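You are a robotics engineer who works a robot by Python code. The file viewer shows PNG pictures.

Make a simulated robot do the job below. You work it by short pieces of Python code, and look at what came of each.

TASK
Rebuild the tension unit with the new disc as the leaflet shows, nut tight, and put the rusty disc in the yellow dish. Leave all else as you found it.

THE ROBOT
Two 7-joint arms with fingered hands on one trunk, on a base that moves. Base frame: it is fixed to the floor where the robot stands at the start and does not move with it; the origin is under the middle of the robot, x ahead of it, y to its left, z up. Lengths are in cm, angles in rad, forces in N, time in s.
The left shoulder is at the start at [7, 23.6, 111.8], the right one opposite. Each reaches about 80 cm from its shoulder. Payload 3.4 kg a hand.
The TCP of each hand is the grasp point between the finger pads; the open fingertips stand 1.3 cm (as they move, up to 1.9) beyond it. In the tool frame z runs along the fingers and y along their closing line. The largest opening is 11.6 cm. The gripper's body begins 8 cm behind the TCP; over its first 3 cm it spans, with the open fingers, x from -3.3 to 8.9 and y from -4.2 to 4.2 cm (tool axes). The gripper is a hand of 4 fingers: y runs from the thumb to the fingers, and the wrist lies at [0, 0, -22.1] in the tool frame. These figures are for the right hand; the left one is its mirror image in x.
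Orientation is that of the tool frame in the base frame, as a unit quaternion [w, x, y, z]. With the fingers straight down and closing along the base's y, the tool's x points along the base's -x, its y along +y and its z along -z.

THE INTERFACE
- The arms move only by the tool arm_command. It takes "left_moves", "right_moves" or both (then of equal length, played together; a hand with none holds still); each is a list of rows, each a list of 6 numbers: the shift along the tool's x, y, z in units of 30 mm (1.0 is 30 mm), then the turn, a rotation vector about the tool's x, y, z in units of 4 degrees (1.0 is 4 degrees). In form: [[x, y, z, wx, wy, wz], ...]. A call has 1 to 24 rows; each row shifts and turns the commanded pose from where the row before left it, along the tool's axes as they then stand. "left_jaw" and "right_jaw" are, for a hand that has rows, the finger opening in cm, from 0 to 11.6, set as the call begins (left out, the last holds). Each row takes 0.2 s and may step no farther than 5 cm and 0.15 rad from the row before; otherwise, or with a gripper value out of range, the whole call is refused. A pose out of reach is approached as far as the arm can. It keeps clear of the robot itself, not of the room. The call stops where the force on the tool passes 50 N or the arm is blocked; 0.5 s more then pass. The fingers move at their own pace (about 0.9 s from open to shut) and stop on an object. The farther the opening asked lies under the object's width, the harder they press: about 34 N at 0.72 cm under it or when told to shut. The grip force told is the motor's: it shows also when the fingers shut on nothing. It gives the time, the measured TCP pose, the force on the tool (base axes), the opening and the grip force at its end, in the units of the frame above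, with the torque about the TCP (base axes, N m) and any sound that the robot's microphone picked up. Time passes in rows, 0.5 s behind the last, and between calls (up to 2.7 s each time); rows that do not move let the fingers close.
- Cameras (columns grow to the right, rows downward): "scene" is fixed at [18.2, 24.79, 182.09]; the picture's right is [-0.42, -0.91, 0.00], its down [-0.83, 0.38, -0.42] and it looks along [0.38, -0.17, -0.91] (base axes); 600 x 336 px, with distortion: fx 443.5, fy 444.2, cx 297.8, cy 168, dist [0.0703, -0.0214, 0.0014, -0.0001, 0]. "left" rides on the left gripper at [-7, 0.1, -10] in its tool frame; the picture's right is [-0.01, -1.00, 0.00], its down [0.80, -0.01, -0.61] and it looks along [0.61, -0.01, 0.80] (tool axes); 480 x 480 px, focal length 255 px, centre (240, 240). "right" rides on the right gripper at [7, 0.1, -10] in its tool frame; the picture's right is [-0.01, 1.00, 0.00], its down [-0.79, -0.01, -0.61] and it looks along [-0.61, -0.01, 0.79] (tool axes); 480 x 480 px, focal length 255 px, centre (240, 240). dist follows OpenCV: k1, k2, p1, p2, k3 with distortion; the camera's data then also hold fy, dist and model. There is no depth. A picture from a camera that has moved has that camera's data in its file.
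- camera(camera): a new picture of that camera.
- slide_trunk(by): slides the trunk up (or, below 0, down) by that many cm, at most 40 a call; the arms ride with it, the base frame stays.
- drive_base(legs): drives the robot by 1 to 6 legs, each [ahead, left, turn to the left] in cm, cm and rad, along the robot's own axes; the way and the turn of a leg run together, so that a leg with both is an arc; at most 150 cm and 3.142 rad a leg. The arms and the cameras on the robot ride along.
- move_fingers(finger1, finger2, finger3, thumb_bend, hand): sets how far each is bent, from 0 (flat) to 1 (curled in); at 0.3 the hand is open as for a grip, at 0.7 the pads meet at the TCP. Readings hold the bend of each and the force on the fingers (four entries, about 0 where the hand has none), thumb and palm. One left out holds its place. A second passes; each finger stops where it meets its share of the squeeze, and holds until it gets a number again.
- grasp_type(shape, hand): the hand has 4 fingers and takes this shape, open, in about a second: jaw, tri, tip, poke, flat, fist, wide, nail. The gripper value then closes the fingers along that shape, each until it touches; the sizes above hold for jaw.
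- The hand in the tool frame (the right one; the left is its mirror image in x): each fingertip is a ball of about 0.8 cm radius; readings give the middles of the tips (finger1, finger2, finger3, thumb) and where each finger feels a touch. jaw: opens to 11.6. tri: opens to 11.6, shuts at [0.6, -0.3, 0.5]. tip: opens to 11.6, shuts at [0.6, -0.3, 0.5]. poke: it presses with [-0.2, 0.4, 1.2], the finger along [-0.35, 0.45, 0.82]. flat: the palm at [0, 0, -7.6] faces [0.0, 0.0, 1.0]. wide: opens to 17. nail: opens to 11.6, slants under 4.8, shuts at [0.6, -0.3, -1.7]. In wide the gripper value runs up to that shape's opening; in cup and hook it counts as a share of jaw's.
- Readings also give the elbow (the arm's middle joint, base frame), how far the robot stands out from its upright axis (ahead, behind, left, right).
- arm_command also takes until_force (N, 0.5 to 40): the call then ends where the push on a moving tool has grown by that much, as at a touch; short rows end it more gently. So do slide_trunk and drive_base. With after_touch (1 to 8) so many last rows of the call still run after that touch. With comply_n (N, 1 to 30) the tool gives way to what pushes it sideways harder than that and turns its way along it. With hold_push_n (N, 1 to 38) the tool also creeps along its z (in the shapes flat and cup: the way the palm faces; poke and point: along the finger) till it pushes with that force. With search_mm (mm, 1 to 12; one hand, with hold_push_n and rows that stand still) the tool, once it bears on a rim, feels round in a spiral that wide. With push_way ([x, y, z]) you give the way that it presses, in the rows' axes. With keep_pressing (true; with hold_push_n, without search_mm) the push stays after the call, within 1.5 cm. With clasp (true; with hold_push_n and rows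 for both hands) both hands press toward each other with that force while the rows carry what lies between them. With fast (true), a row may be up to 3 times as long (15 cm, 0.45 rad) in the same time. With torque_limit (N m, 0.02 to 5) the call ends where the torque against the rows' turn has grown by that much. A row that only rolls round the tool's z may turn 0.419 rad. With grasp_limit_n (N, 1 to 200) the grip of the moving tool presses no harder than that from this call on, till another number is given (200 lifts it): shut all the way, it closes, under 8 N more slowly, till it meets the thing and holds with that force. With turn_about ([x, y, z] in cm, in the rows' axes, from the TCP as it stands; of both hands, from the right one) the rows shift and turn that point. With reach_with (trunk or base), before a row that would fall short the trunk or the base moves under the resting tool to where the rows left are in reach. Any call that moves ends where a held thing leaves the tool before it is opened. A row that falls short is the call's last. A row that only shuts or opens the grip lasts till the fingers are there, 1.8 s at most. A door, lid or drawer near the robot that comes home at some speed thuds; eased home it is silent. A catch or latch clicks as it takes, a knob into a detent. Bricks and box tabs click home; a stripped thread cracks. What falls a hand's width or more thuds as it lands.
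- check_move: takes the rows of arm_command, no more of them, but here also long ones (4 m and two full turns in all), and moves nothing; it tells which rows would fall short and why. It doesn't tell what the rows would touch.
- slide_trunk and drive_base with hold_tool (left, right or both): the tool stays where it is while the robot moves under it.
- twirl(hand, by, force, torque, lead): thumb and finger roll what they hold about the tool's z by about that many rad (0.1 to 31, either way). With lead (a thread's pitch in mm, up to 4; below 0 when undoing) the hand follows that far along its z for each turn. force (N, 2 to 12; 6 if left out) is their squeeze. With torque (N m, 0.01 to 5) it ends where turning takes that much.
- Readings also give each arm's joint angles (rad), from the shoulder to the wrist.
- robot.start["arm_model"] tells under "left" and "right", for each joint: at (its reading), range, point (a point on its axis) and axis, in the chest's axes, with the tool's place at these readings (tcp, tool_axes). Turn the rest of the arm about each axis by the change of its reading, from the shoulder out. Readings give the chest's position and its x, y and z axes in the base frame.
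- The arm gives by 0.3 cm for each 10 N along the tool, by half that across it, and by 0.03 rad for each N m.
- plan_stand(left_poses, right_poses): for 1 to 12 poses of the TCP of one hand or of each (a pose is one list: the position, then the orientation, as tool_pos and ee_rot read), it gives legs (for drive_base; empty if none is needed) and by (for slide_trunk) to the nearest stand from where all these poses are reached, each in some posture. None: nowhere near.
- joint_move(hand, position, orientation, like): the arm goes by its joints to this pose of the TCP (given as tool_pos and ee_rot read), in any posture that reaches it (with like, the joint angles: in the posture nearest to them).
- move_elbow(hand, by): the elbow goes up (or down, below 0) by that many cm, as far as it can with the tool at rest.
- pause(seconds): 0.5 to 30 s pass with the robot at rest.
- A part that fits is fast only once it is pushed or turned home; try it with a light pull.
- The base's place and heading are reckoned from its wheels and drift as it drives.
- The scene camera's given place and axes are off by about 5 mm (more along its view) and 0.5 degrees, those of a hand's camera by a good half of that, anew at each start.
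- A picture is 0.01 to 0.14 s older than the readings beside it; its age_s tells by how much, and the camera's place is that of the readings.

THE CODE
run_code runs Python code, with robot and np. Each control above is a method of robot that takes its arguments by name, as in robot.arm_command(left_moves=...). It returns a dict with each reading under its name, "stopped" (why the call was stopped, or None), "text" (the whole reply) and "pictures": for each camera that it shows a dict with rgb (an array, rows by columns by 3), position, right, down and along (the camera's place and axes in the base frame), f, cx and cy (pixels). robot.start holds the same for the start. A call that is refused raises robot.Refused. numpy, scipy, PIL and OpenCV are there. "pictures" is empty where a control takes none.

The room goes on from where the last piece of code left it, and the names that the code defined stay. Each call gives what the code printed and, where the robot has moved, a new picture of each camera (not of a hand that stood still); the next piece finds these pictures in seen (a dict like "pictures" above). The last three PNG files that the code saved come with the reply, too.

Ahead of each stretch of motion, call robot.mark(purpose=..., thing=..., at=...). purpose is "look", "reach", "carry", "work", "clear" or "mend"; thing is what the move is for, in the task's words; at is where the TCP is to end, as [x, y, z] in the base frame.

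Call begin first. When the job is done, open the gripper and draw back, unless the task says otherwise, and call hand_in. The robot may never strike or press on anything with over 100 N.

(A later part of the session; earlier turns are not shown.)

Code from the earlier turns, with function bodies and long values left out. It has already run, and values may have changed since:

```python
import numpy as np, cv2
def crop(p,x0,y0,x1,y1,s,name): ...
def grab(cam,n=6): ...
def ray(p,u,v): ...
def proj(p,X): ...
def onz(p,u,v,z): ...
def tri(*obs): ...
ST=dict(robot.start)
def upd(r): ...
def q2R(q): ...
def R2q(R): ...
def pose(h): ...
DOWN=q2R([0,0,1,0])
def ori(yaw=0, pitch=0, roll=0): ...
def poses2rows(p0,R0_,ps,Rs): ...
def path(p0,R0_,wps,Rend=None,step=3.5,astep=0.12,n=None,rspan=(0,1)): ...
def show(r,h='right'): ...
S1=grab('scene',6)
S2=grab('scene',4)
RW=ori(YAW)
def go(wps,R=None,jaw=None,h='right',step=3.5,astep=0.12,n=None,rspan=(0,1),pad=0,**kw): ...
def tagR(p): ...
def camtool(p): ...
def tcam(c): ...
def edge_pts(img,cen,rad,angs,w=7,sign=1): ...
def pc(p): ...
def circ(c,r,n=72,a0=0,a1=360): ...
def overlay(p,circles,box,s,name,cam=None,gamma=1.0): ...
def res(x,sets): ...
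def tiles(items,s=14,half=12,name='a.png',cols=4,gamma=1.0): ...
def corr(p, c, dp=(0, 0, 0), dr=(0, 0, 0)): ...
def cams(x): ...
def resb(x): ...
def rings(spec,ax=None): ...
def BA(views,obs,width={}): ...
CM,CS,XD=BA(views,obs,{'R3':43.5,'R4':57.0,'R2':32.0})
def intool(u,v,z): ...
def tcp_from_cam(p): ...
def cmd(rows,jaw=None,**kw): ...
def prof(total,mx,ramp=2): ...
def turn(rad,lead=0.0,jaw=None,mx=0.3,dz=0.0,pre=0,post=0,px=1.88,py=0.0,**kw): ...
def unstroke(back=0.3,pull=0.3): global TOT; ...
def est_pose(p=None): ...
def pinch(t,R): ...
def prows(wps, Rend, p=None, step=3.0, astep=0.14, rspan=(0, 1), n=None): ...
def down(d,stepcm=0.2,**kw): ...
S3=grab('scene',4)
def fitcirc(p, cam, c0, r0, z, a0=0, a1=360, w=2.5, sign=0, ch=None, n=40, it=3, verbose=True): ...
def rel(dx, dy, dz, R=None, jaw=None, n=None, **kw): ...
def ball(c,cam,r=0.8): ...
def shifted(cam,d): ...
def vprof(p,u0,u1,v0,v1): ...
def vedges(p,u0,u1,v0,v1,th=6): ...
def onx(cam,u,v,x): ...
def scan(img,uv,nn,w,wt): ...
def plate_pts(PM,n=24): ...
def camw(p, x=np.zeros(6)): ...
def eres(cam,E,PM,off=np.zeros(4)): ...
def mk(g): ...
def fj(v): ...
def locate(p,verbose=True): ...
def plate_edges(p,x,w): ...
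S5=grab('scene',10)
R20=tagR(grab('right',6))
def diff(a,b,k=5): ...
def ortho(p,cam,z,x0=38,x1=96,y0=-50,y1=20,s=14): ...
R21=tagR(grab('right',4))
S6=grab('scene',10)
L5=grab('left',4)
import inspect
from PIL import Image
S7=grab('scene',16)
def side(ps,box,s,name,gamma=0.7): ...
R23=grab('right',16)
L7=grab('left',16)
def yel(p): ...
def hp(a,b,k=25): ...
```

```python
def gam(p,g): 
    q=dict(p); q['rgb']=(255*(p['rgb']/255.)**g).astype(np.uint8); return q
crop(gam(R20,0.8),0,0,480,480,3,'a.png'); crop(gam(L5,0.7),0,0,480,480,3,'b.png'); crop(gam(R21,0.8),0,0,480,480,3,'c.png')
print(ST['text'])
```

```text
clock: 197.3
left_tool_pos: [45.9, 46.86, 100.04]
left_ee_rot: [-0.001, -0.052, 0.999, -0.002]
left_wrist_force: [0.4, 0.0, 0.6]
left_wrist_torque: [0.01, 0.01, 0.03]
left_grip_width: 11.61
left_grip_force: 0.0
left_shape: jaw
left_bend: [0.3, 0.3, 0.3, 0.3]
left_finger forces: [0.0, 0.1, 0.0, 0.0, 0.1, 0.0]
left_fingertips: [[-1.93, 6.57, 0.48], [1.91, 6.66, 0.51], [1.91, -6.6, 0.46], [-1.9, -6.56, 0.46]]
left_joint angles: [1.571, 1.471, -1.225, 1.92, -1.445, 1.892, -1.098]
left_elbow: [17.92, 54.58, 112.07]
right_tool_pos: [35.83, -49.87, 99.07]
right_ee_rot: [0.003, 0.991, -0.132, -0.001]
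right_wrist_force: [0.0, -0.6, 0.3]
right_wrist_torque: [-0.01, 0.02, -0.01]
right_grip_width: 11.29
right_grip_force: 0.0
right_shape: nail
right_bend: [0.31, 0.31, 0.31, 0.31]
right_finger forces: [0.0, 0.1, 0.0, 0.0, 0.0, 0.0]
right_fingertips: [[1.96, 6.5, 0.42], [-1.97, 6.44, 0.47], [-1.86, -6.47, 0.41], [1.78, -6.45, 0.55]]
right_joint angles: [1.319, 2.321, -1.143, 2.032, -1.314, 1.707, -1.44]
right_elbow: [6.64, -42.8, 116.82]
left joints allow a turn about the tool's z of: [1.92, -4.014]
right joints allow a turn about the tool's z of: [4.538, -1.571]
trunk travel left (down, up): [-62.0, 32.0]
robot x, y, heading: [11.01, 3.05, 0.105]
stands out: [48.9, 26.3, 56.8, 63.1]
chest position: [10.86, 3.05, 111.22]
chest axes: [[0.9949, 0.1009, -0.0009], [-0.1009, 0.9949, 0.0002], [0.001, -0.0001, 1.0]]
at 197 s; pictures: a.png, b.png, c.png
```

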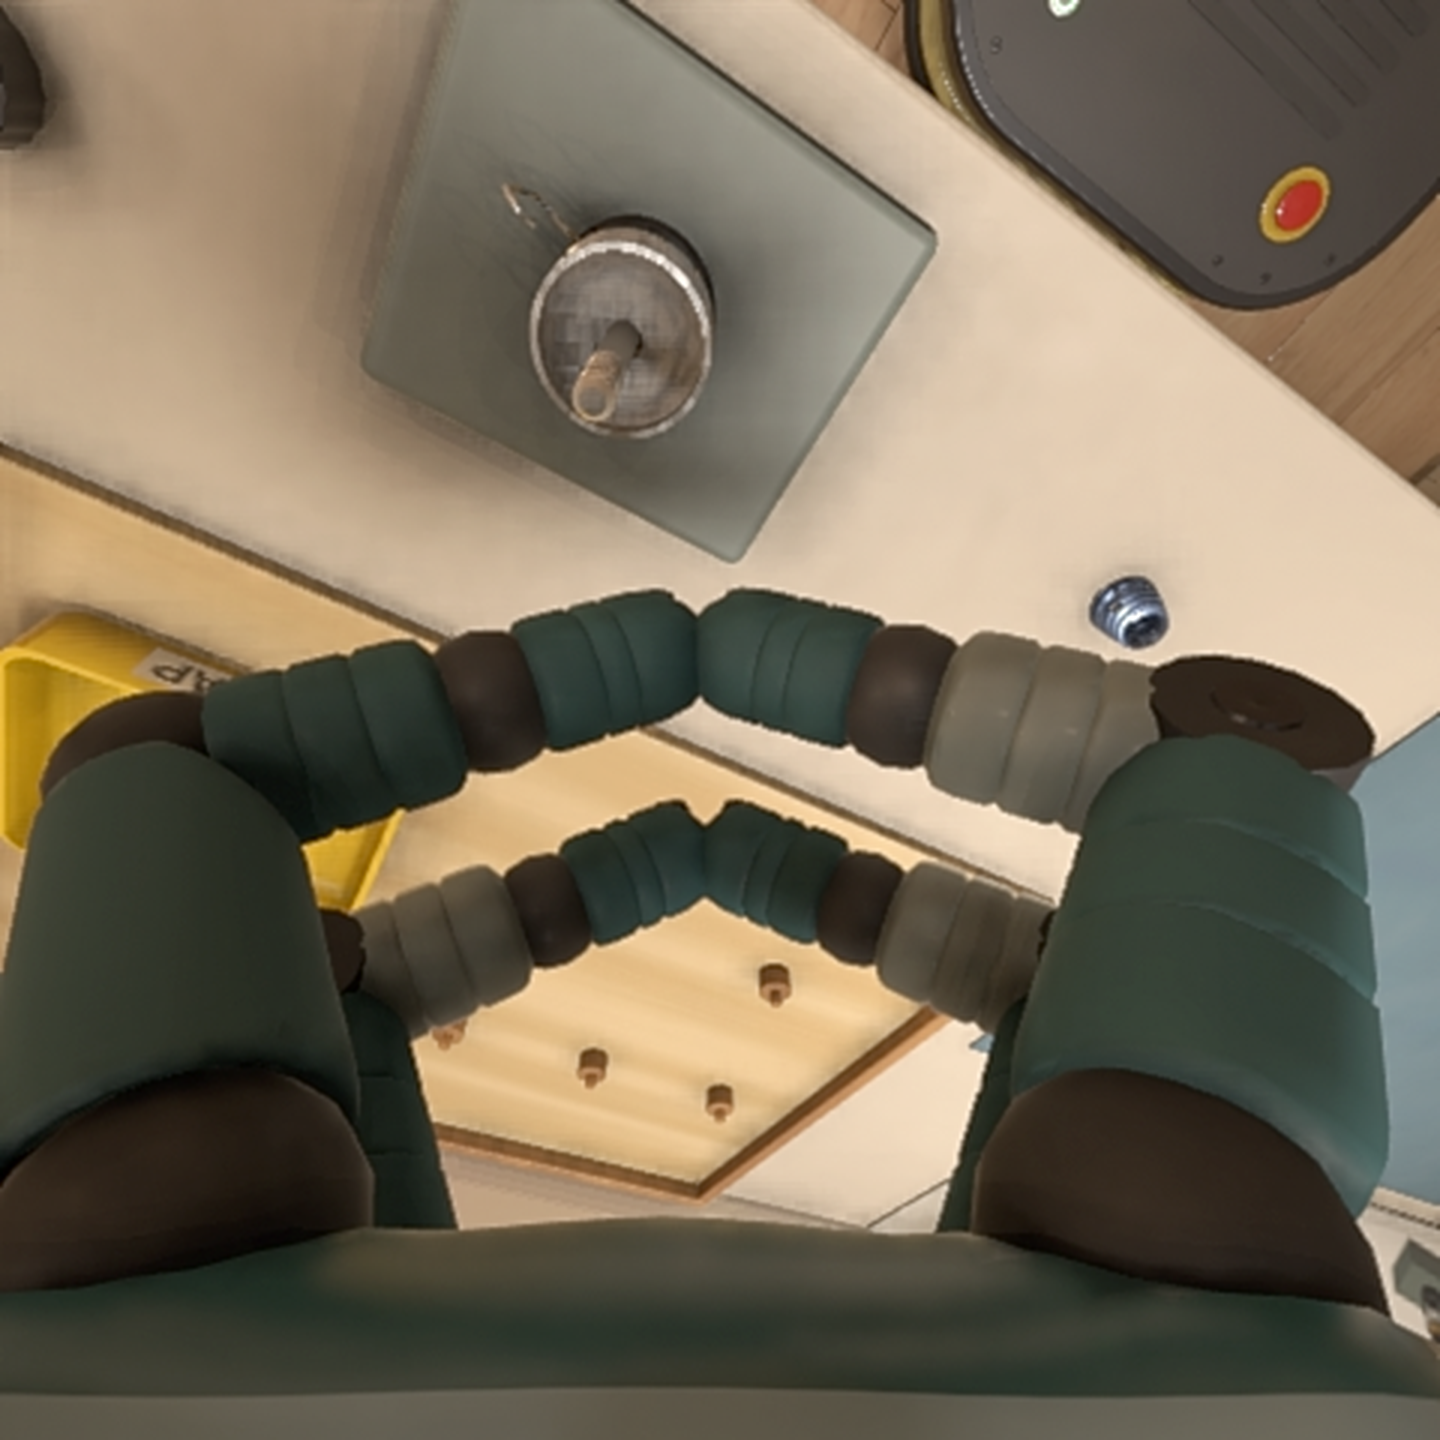

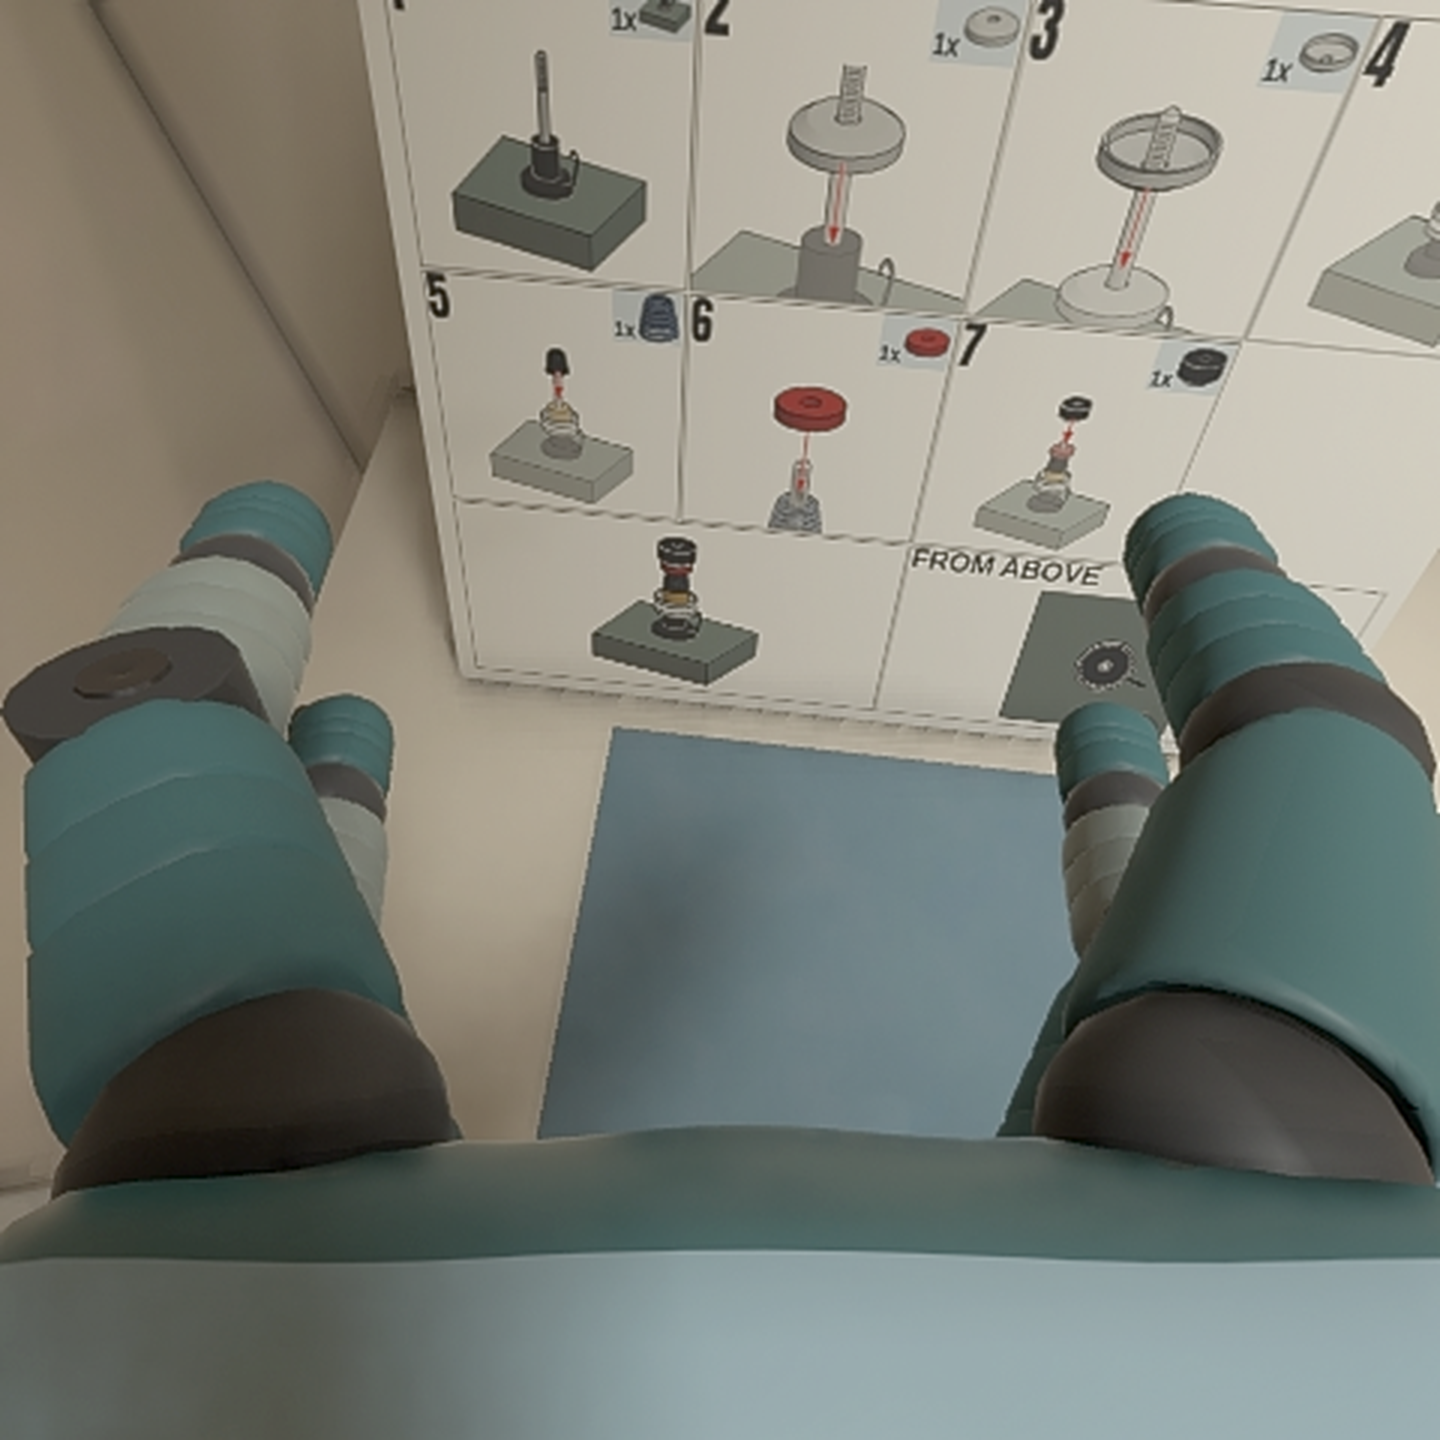

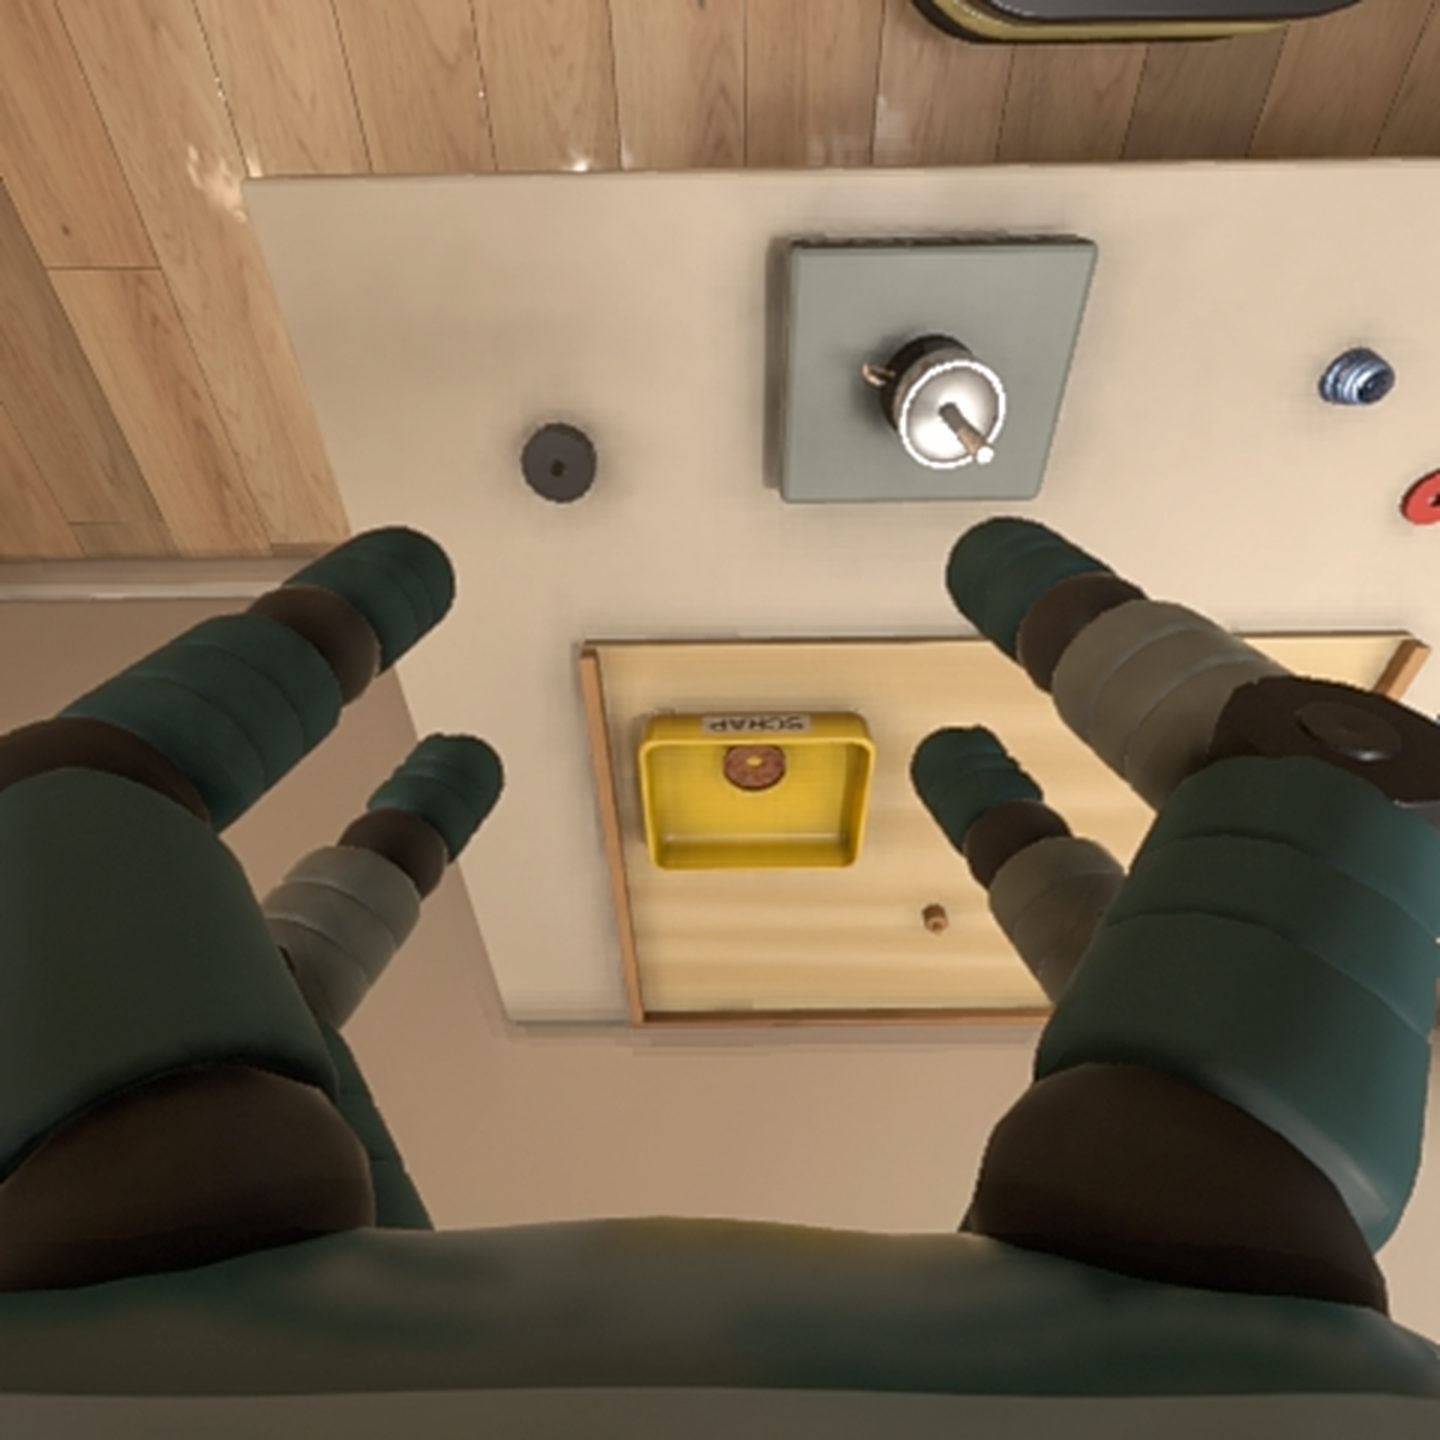

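```python
def fmap(p,z=0.5,x=(-160,110),y=(-170,90),s=3.0):
    xs=np.arange(x[1],x[0],-1/s); ys=np.arange(y[1],y[0],-1/s)
    X,Y=np.meshgrid(xs,ys,indexing='ij'); P3=np.stack([X.ravel(),Y.ravel(),np.full(X.size,z)],1)
    uv=proj(p,P3); dep=(P3-np.array(p['position']))@np.array(p['along'])
    rel_=(P3-np.array(p['position'])); c=dep/np.linalg.norm(rel_,axis=1)
    uv[c<0.5]=-100
    im=cv2.remap(p['rgb'],uv[:,0].reshape(X.shape).astype(np.float32),uv[:,1].reshape(X.shape).astype(np.float32),cv2.INTER_CUBIC)
    im=(255*(im/255.)**0.7).astype(np.uint8)
    for gx in range(-300,301,50):
        if x[0]<gx<x[1]: r=int((x[1]-gx)*s); cv2.line(im,(0,r),(12,r),(255,255,0),1); cv2.putText(im,f'x{gx}',(14,r+4),0,0.45,(255,255,0),1)
    for gy in range(-300,301,50):
        if y[0]<gy<y[1]: c_=int((y[1]-gy)*s); cv2.line(im,(c_,0),(c_,12),(255,255,0),1); cv2.putText(im,f'y{gy}',(c_-14,26),0,0.45,(255,255,0),1)
    return im
Image.fromarray(np.vstack([np.hstack([fmap(R23),fmap(L7)]),np.hstack([fmap(S7),fmap(R21)])])).save('a.png')
crop(gam(L7,0.6),150,170,420,400,5.5,'b.png')
```

```text
at 197 s; pictures: a.png, b.png
```

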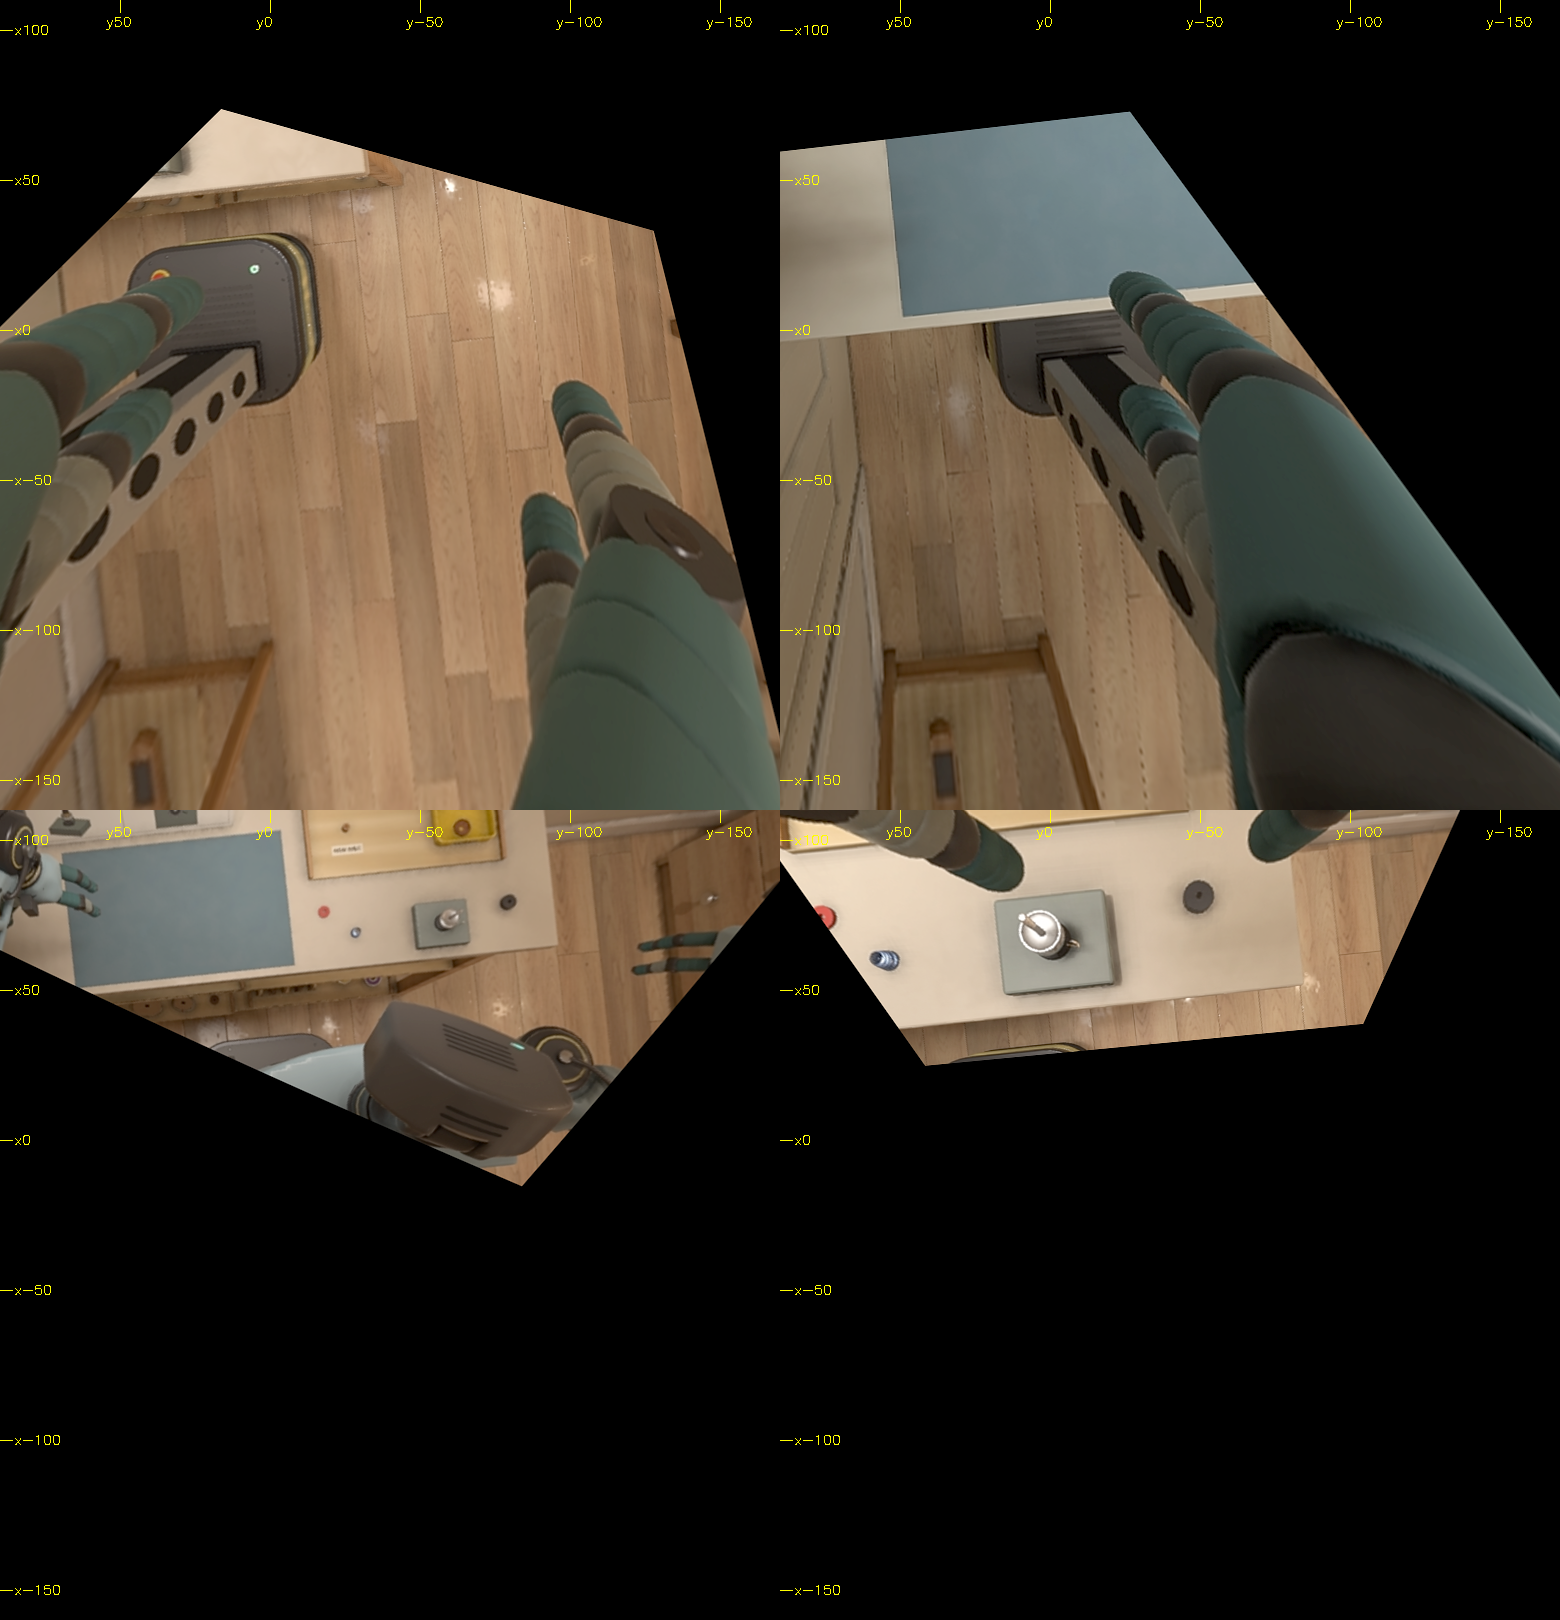

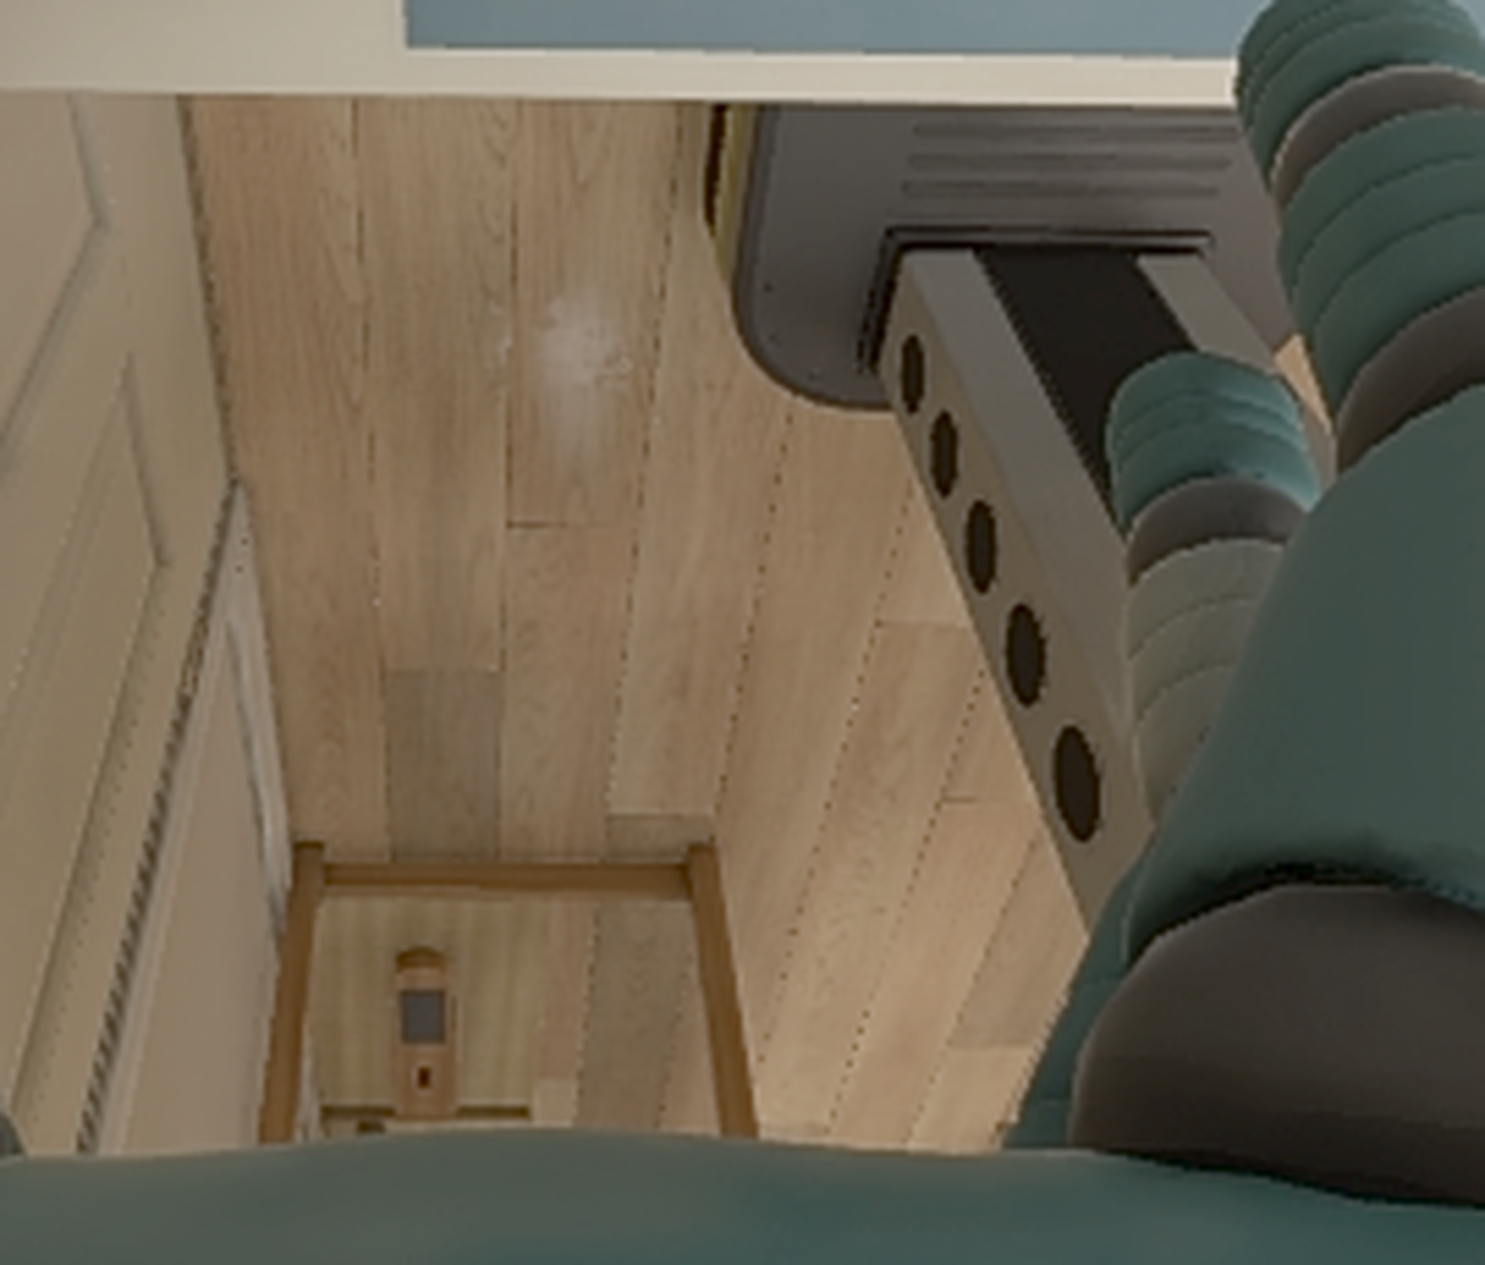

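```python
r=robot.camera(camera='scene'); print(r.keys()); print(r['text'][:600])
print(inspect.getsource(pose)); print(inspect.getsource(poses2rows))
print(DOWN.as_quat(), RW.as_matrix().round(2))
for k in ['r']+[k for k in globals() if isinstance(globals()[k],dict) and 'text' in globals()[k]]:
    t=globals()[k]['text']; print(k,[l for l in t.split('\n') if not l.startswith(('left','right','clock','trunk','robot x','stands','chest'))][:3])
for k,v in ST.items():
    if k.startswith('stopped'): print(k,v)
```

```text
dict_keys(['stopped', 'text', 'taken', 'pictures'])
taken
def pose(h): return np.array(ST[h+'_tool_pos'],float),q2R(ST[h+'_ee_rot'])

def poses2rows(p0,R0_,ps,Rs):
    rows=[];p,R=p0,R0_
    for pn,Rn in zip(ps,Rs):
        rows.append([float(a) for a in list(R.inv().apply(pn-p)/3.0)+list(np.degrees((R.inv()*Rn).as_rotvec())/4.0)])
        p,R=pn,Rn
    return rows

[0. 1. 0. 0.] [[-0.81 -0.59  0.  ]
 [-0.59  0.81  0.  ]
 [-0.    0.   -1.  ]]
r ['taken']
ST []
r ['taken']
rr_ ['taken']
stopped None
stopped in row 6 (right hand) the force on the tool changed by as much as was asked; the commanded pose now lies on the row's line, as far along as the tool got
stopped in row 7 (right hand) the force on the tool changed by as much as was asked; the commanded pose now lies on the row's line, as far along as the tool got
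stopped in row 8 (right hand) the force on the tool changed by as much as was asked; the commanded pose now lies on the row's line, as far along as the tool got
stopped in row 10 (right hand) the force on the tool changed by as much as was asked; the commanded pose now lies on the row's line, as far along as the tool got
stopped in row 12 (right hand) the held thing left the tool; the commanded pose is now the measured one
at 197 s; pictures: none, as the robot has not moved
```

```python
Sc=dict(S7); 
try:
    Sc.update({k:v for k,v in CS['S'].items() if k!='rgb'})
except Exception as e: print(e,type(CS['S']))
bR=onz(Sc,727/3,502/3,76.05); bL=onz(Sc,272/3,738/3,76.05); print(bR,bL)
for z in (95,100,105,110): 
    tR=onz(Sc,595/3,192/3,z); tL=onz(Sc,8/3,452/3,z); e=(bL-bR)/np.linalg.norm(bL-bR)
    print(z,tR.round(1),tL.round(1),np.linalg.norm(tR-tL).round(1),np.linalg.norm(bL-bR).round(1),((tR-bR)@e).round(1),((tL-bL)@e).round(1))
for nm,(u,v) in dict(back_right=(1168,80),front_right=(1490,452),back_mid=(660,322),back_left=(78,605),trayNL=(935,535),trayFL=(770,285),trayNR=(1288,345),frontmid=(700,905)).items(): print(nm,onz(Sc,u/3,v/3,76.05).round(1))
print(robot.start['arm_model']['right'].keys() if isinstance(robot.start['arm_model']['right'],dict) else type(robot.start['arm_model']['right']))
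print(robot.start['arm_model']['right'])
```

```text
[68.81541885 17.22818226 76.05      ] [64.65489593 57.8518962  76.05      ]
95 [89.7 17.9 95. ] [84.9 63.6 95. ] 45.9 40.8 -1.4 3.6
100 [ 85.6  18.3 100. ] [ 81.1  61.3 100. ] 43.3 40.8 -0.6 1.8
105 [ 81.5  18.7 105. ] [ 77.2  59.1 105. ] 40.6 40.8 0.1 -0.1
110 [ 77.4  19.  110. ] [ 73.4  56.8 110. ] 38.0 40.8 0.9 -1.9
back_right [ 94.  -41.2  76. ]
front_right [ 45.1 -45.9  76. ]
back_mid [88.6 16.  76. ]
back_left [82.5 69.4 76. ]
trayNL [58.3  2.  76. ]
trayFL [88.2  5.1 76. ]
trayNR [ 62.  -35.8  76.1]
frontmid [38.1 31.6 76. ]
dict_keys(['at', 'range', 'point', 'axis', 'slides', 'tcp', 'tool_axes'])
{'at': [0.25587, 1.95739, -0.08796, 2.27381, -1.1678, 1.4659, 2.18376], 'range': [[-1.15192, 2.96706], [-0.40143, 2.56563], [-2.56563, 2.56563], [0.03491, 2.51327], [-2.86234, 2.86234], [-2.00713, 2.00713], [-3.00197, 3.00197]], 'point': [[6.74, -16.76, 0.05], [6.74, -23.45, 0.06], [5.95, -31.04, 3.06], [6.92, -48.86, 10.57], [16.43, -45.37, 10.7], [33.21, -33.54, 8.59], [33.23, -33.55, 3.09]], 'axis': [[0.0, -1.0, 0.0015], [-0.9669, -0.0004, -0.2553], [-0.0963, -0.9257, 0.3659], [-0.1506, 0.377, 0.9139], [0.8129, 0.5733, -0.1025], [-0.5766, 0.817, -0.0029], [0.0035, -0.0011, -1.0]], 'slides': [False, False, False, False, False, False, False], 'tcp': [33.28, -33.57, -13.56], 'tool_axes': [[-1.0, -0.0016, -0.0035], [-0.0016, 1.0, -0.0011], [0.0035, -0.0011, -1.0]]}
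at 197 s; pictures: none, as the robot has not moved
```

```python
p,Rc=pose('right')
wps=[[56,-27,98],[79.5,-3,91]]
rows=path(p,Rc,wps,ori(96),step=4.5,astep=0.14)
print(len(rows)); print(robot.check_move(right_moves=rows)['text'])
robot.mark(purpose='mend',thing='lost brass spacer: look behind the leaflet',at=wps[-1])
r=cmd(rows,jaw=9.0); print(ST['right_elbow'])
R24=grab('right',8); tagR(R24)
crop(gam(R24,0.75),0,0,480,480,3,'a.png')
```

```text
19
right hand would fall short: row 18, 19 (row 18: the arm is stretched; short by 2.4 cm and 0.035 rad; no clear posture reaches the last pose from here; it does with the base 10.0 cm ahead and 0.0 to the left; it does with the tool turned by [0.052, -0.524, 0.0] rad about the base axes; with reach_with the robot looks for a place from which the rows are in reach)
right fingertips at the last pose, as now bent (base frame): [[73.3, -5.6, 90.7], [72.9, -1.8, 90.7], [85.9, -0.5, 90.8], [86.2, -4.2, 90.7]]
t 201.7 stopped None pos [76.74, -5.71, 92.28] q [0.0, 0.769, -0.64, 0.001] F [0.5, -0.1, -0.4] T [-0.04, -0.02, 0.0] w 8.86 gf 0.1 ff [0.0, 0.0, 0.0, 0.0, 0.1, 0.1]
    ['right hand out of reach, approached as far as the arm can: row 18 (row 18: the arm is stretched; short by 2.4 cm and 0.052 rad)', "right joints allow a turn about the tool's z of: [2.793, -3.142]"]
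[47.06, -13.9, 112.62]
at 202 s; pictures: scene, right, a.png
```

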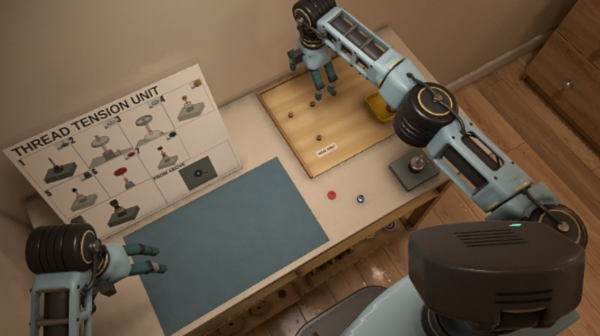

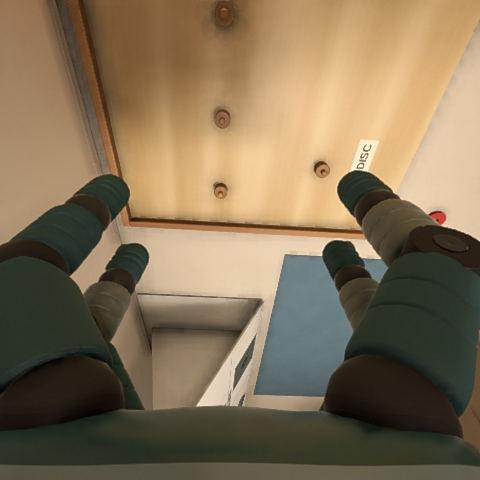

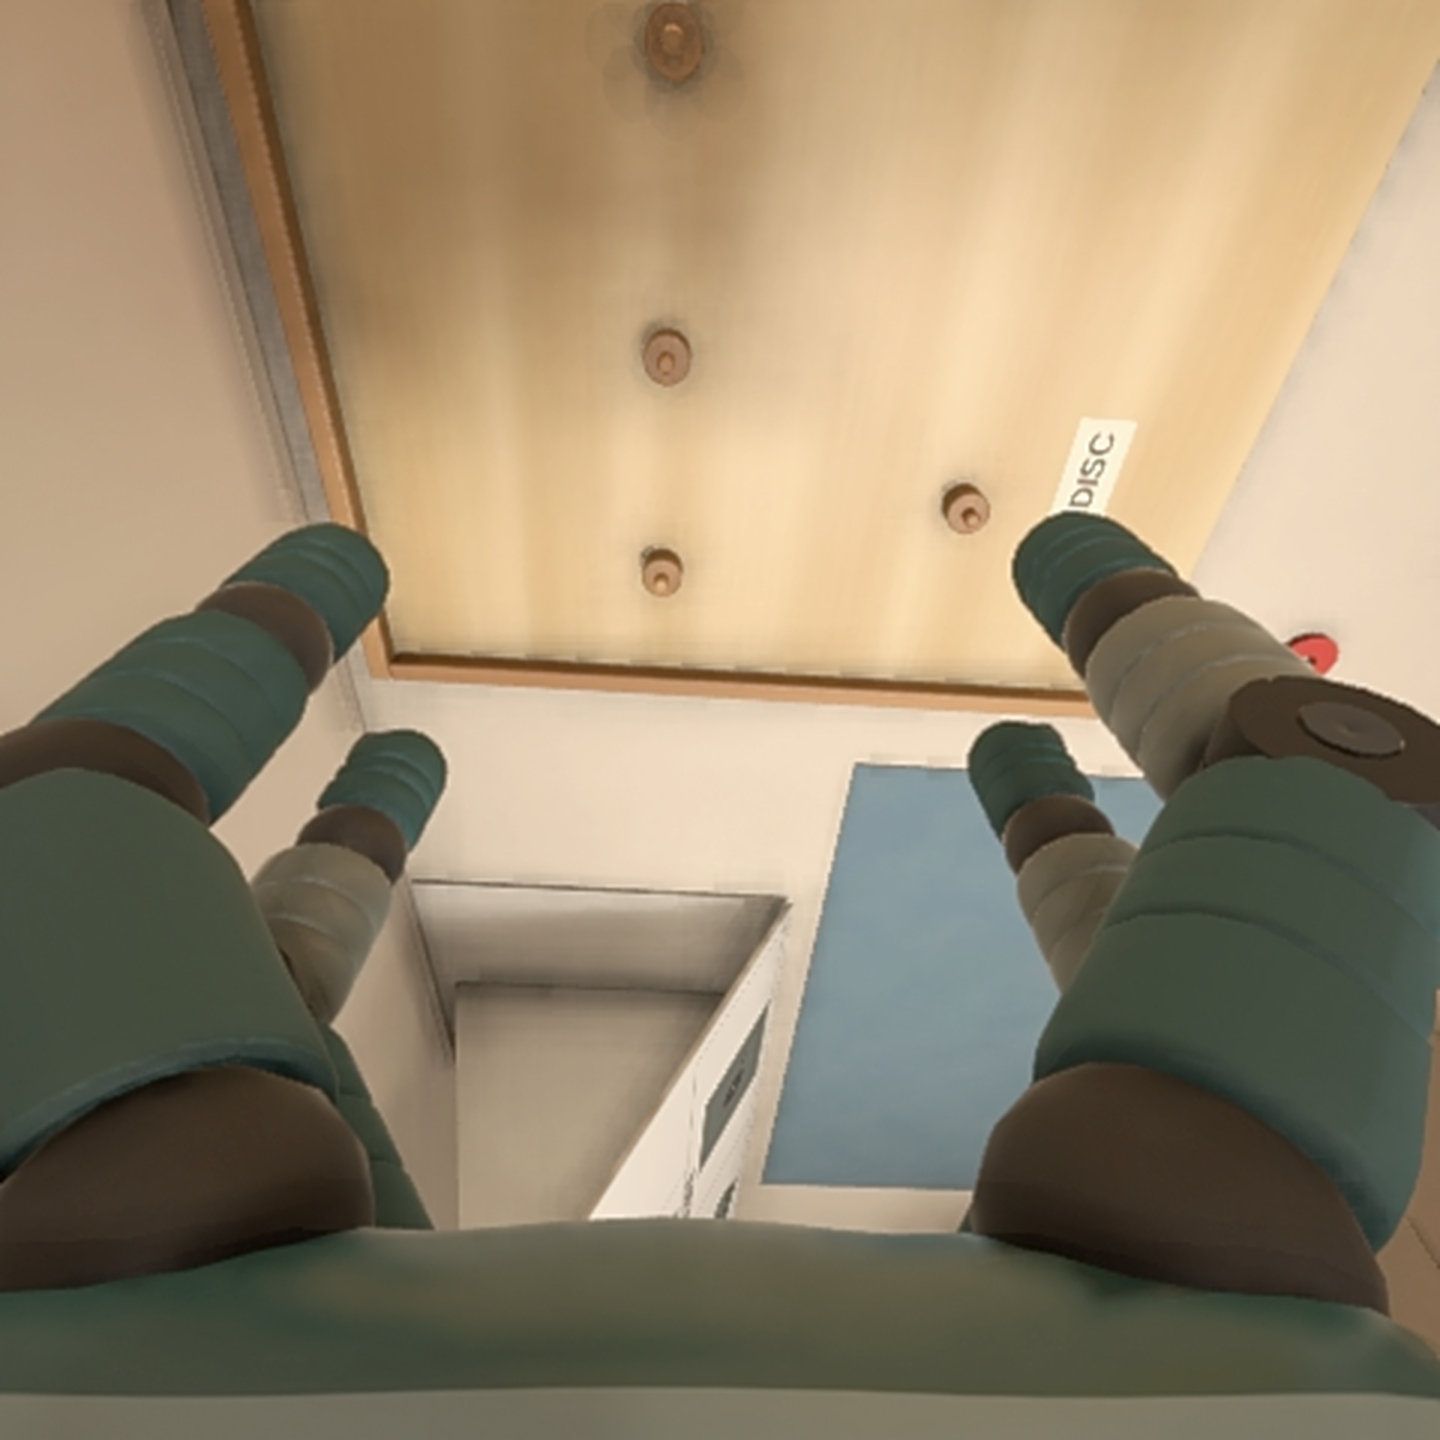

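```python
def rb(x,y,z):
    bx,by,h=ST['robot x, y, heading']; return np.array([bx+x*np.cos(h)-y*np.sin(h),by+x*np.sin(h)+y*np.cos(h),z])
def hd(): return np.degrees(ST['robot x, y, heading'][2])
def both(wl,Rl,wr,Rr,step=4.5,astep=0.14):
    pl,Ql=pose('left'); pr,Qr=pose('right')
    n=max(len(path(pl,Ql,wl,Rl,step=step,astep=astep)),len(path(pr,Qr,wr,Rr,step=step,astep=astep)))
    return path(pl,Ql,wl,Rl,n=n),path(pr,Qr,wr,Rr,n=n)
def extra(r): return [l for l in r['text'].split('\n') if not l.startswith(('left_','right_','clock','stands','chest','left joints','right joints'))]
Lr,Rr=both([rb(48,22,100)],ori(hd(),65),[rb(54,-18,98),rb(48,-26,100)],ori(hd()+180,-65))
print(len(Lr)); c=robot.check_move(left_moves=Lr,right_moves=Rr); print(c['text'])
```

```text
17
left hand would fall short: row 12, 13, 14, 15, 16, 17 (row 12: joint 4 at its end (1 is at the shoulder); short by 1.3 cm and 0.07 rad; the last pose is in reach with the trunk moved by 10.0 cm; with reach_with the robot looks for a place from which the rows are in reach)
right hand would fall short: row 15, 16, 17 (row 15: joint 4 at its end (1 is at the shoulder); short by 1.0 cm and 0.07 rad; the last pose is in reach with the trunk moved by 10.0 cm; with reach_with the robot looks for a place from which the rows are in reach)
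left fingertips at the last pose, as now bent (base frame): [[56.9, 36.6, 101.7], [55.3, 36.4, 98.2], [56.7, 23.3, 98.2], [58.3, 23.5, 101.6]]
right fingertips at the last pose, as now bent (base frame): [[63.1, -23.1, 101.5], [61.5, -23.3, 98.0], [60.3, -12.8, 98.1], [61.8, -12.6, 101.4]]
at 202 s; pictures: scene
```

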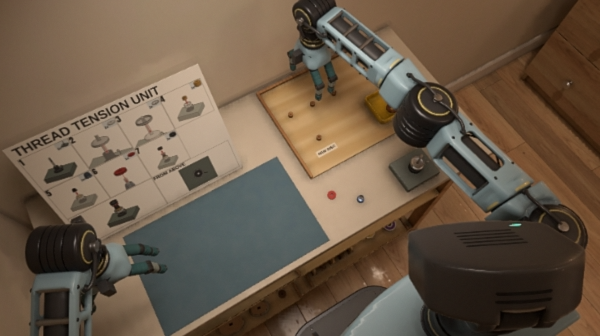

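```python
Lr,Rr=both([rb(53,22,91)],ori(hd(),55),[rb(58,-18,95),rb(53,-26,92)],ori(hd()+180,-55))
c=robot.check_move(left_moves=Lr,right_moves=Rr); print(len(Lr),c['text'])
if 'short' not in c['text']:
    robot.mark(purpose='mend',thing='lost brass spacer: look on the floor',at=list(rb(53,-26,92)))
    r=upd(robot.arm_command(left_moves=Lr,right_moves=Rr,right_jaw=11.3)); show(r); show(r,'left'); print(extra(r),ST['left_elbow'],ST['right_elbow'],ST['stands out'])
    if r['stopped'] is None:
        robot.mark(purpose='mend',thing='lost brass spacer: look on the floor',at=list(rb(-2,-36,92)))
        r=upd(robot.drive_base(legs=[[-55,-10,0]])); show(r); print(extra(r))
        S8=grab('scene',8); R25=grab('right',8); tagR(R25); L8=grab('left',8)
        crop(gam(S8,0.75),0,0,600,336,3,'a.png'); crop(gam(R25,0.75),0,0,480,420,3.3,'b.png'); crop(gam(L8,0.65),0,0,480,420,3.3,'c.png')
```

```text
16 every row is in reach
left fingertips at the last pose, as now bent (base frame): [[62.2, 37.2, 92.4], [60.0, 37.0, 89.3], [61.4, 23.8, 89.3], [63.6, 24.0, 92.4]]
right fingertips at the last pose, as now bent (base frame): [[68.3, -22.6, 93.3], [66.2, -22.8, 90.2], [65.0, -12.3, 90.2], [67.1, -12.1, 93.2]]
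t 205.5 stopped None pos [66.52, -17.29, 91.93] q [-0.025, 0.886, 0.048, 0.46] F [0.5, -0.7, 0.1] T [0.02, 0.02, -0.01] w 11.18 gf 0.0 ff [0.0, 0.0, 0.0, 0.1, 0.1, 0.1]
t 205.5 stopped None pos [61.42, 30.4, 91.29] q [0.464, -0.046, 0.884, 0.026] F [-0.1, 0.0, 0.7] T [0.0, 0.0, -0.01] w 11.61 gf 0.1 ff [0.0, 0.0, 0.0, 0.0, 0.1, 0.0]
['trunk travel left (down, up): [-62.0, 32.0]', 'robot x, y, heading: [11.01, 3.05, 0.105]'] [25.12, 52.79, 107.52] [31.77, -44.88, 110.02] [56.0, 26.3, 54.2, 56.0]
t 209.1 stopped None pos [13.69, -32.65, 92.05] q [-0.025, 0.886, 0.046, 0.46] F [0.6, -0.7, -0.5] T [-0.01, -0.03, 0.03] w 11.18 gf 0.0 ff [0.0, 0.0, 0.1, 0.0, 0.1, 0.0]
['trunk travel left (down, up): [-62.2, 31.8]', 'robot x, y, heading: [-42.02, -12.09, 0.096]']
at 209 s; pictures: scene, right, left, a.png, b.png, c.png
```

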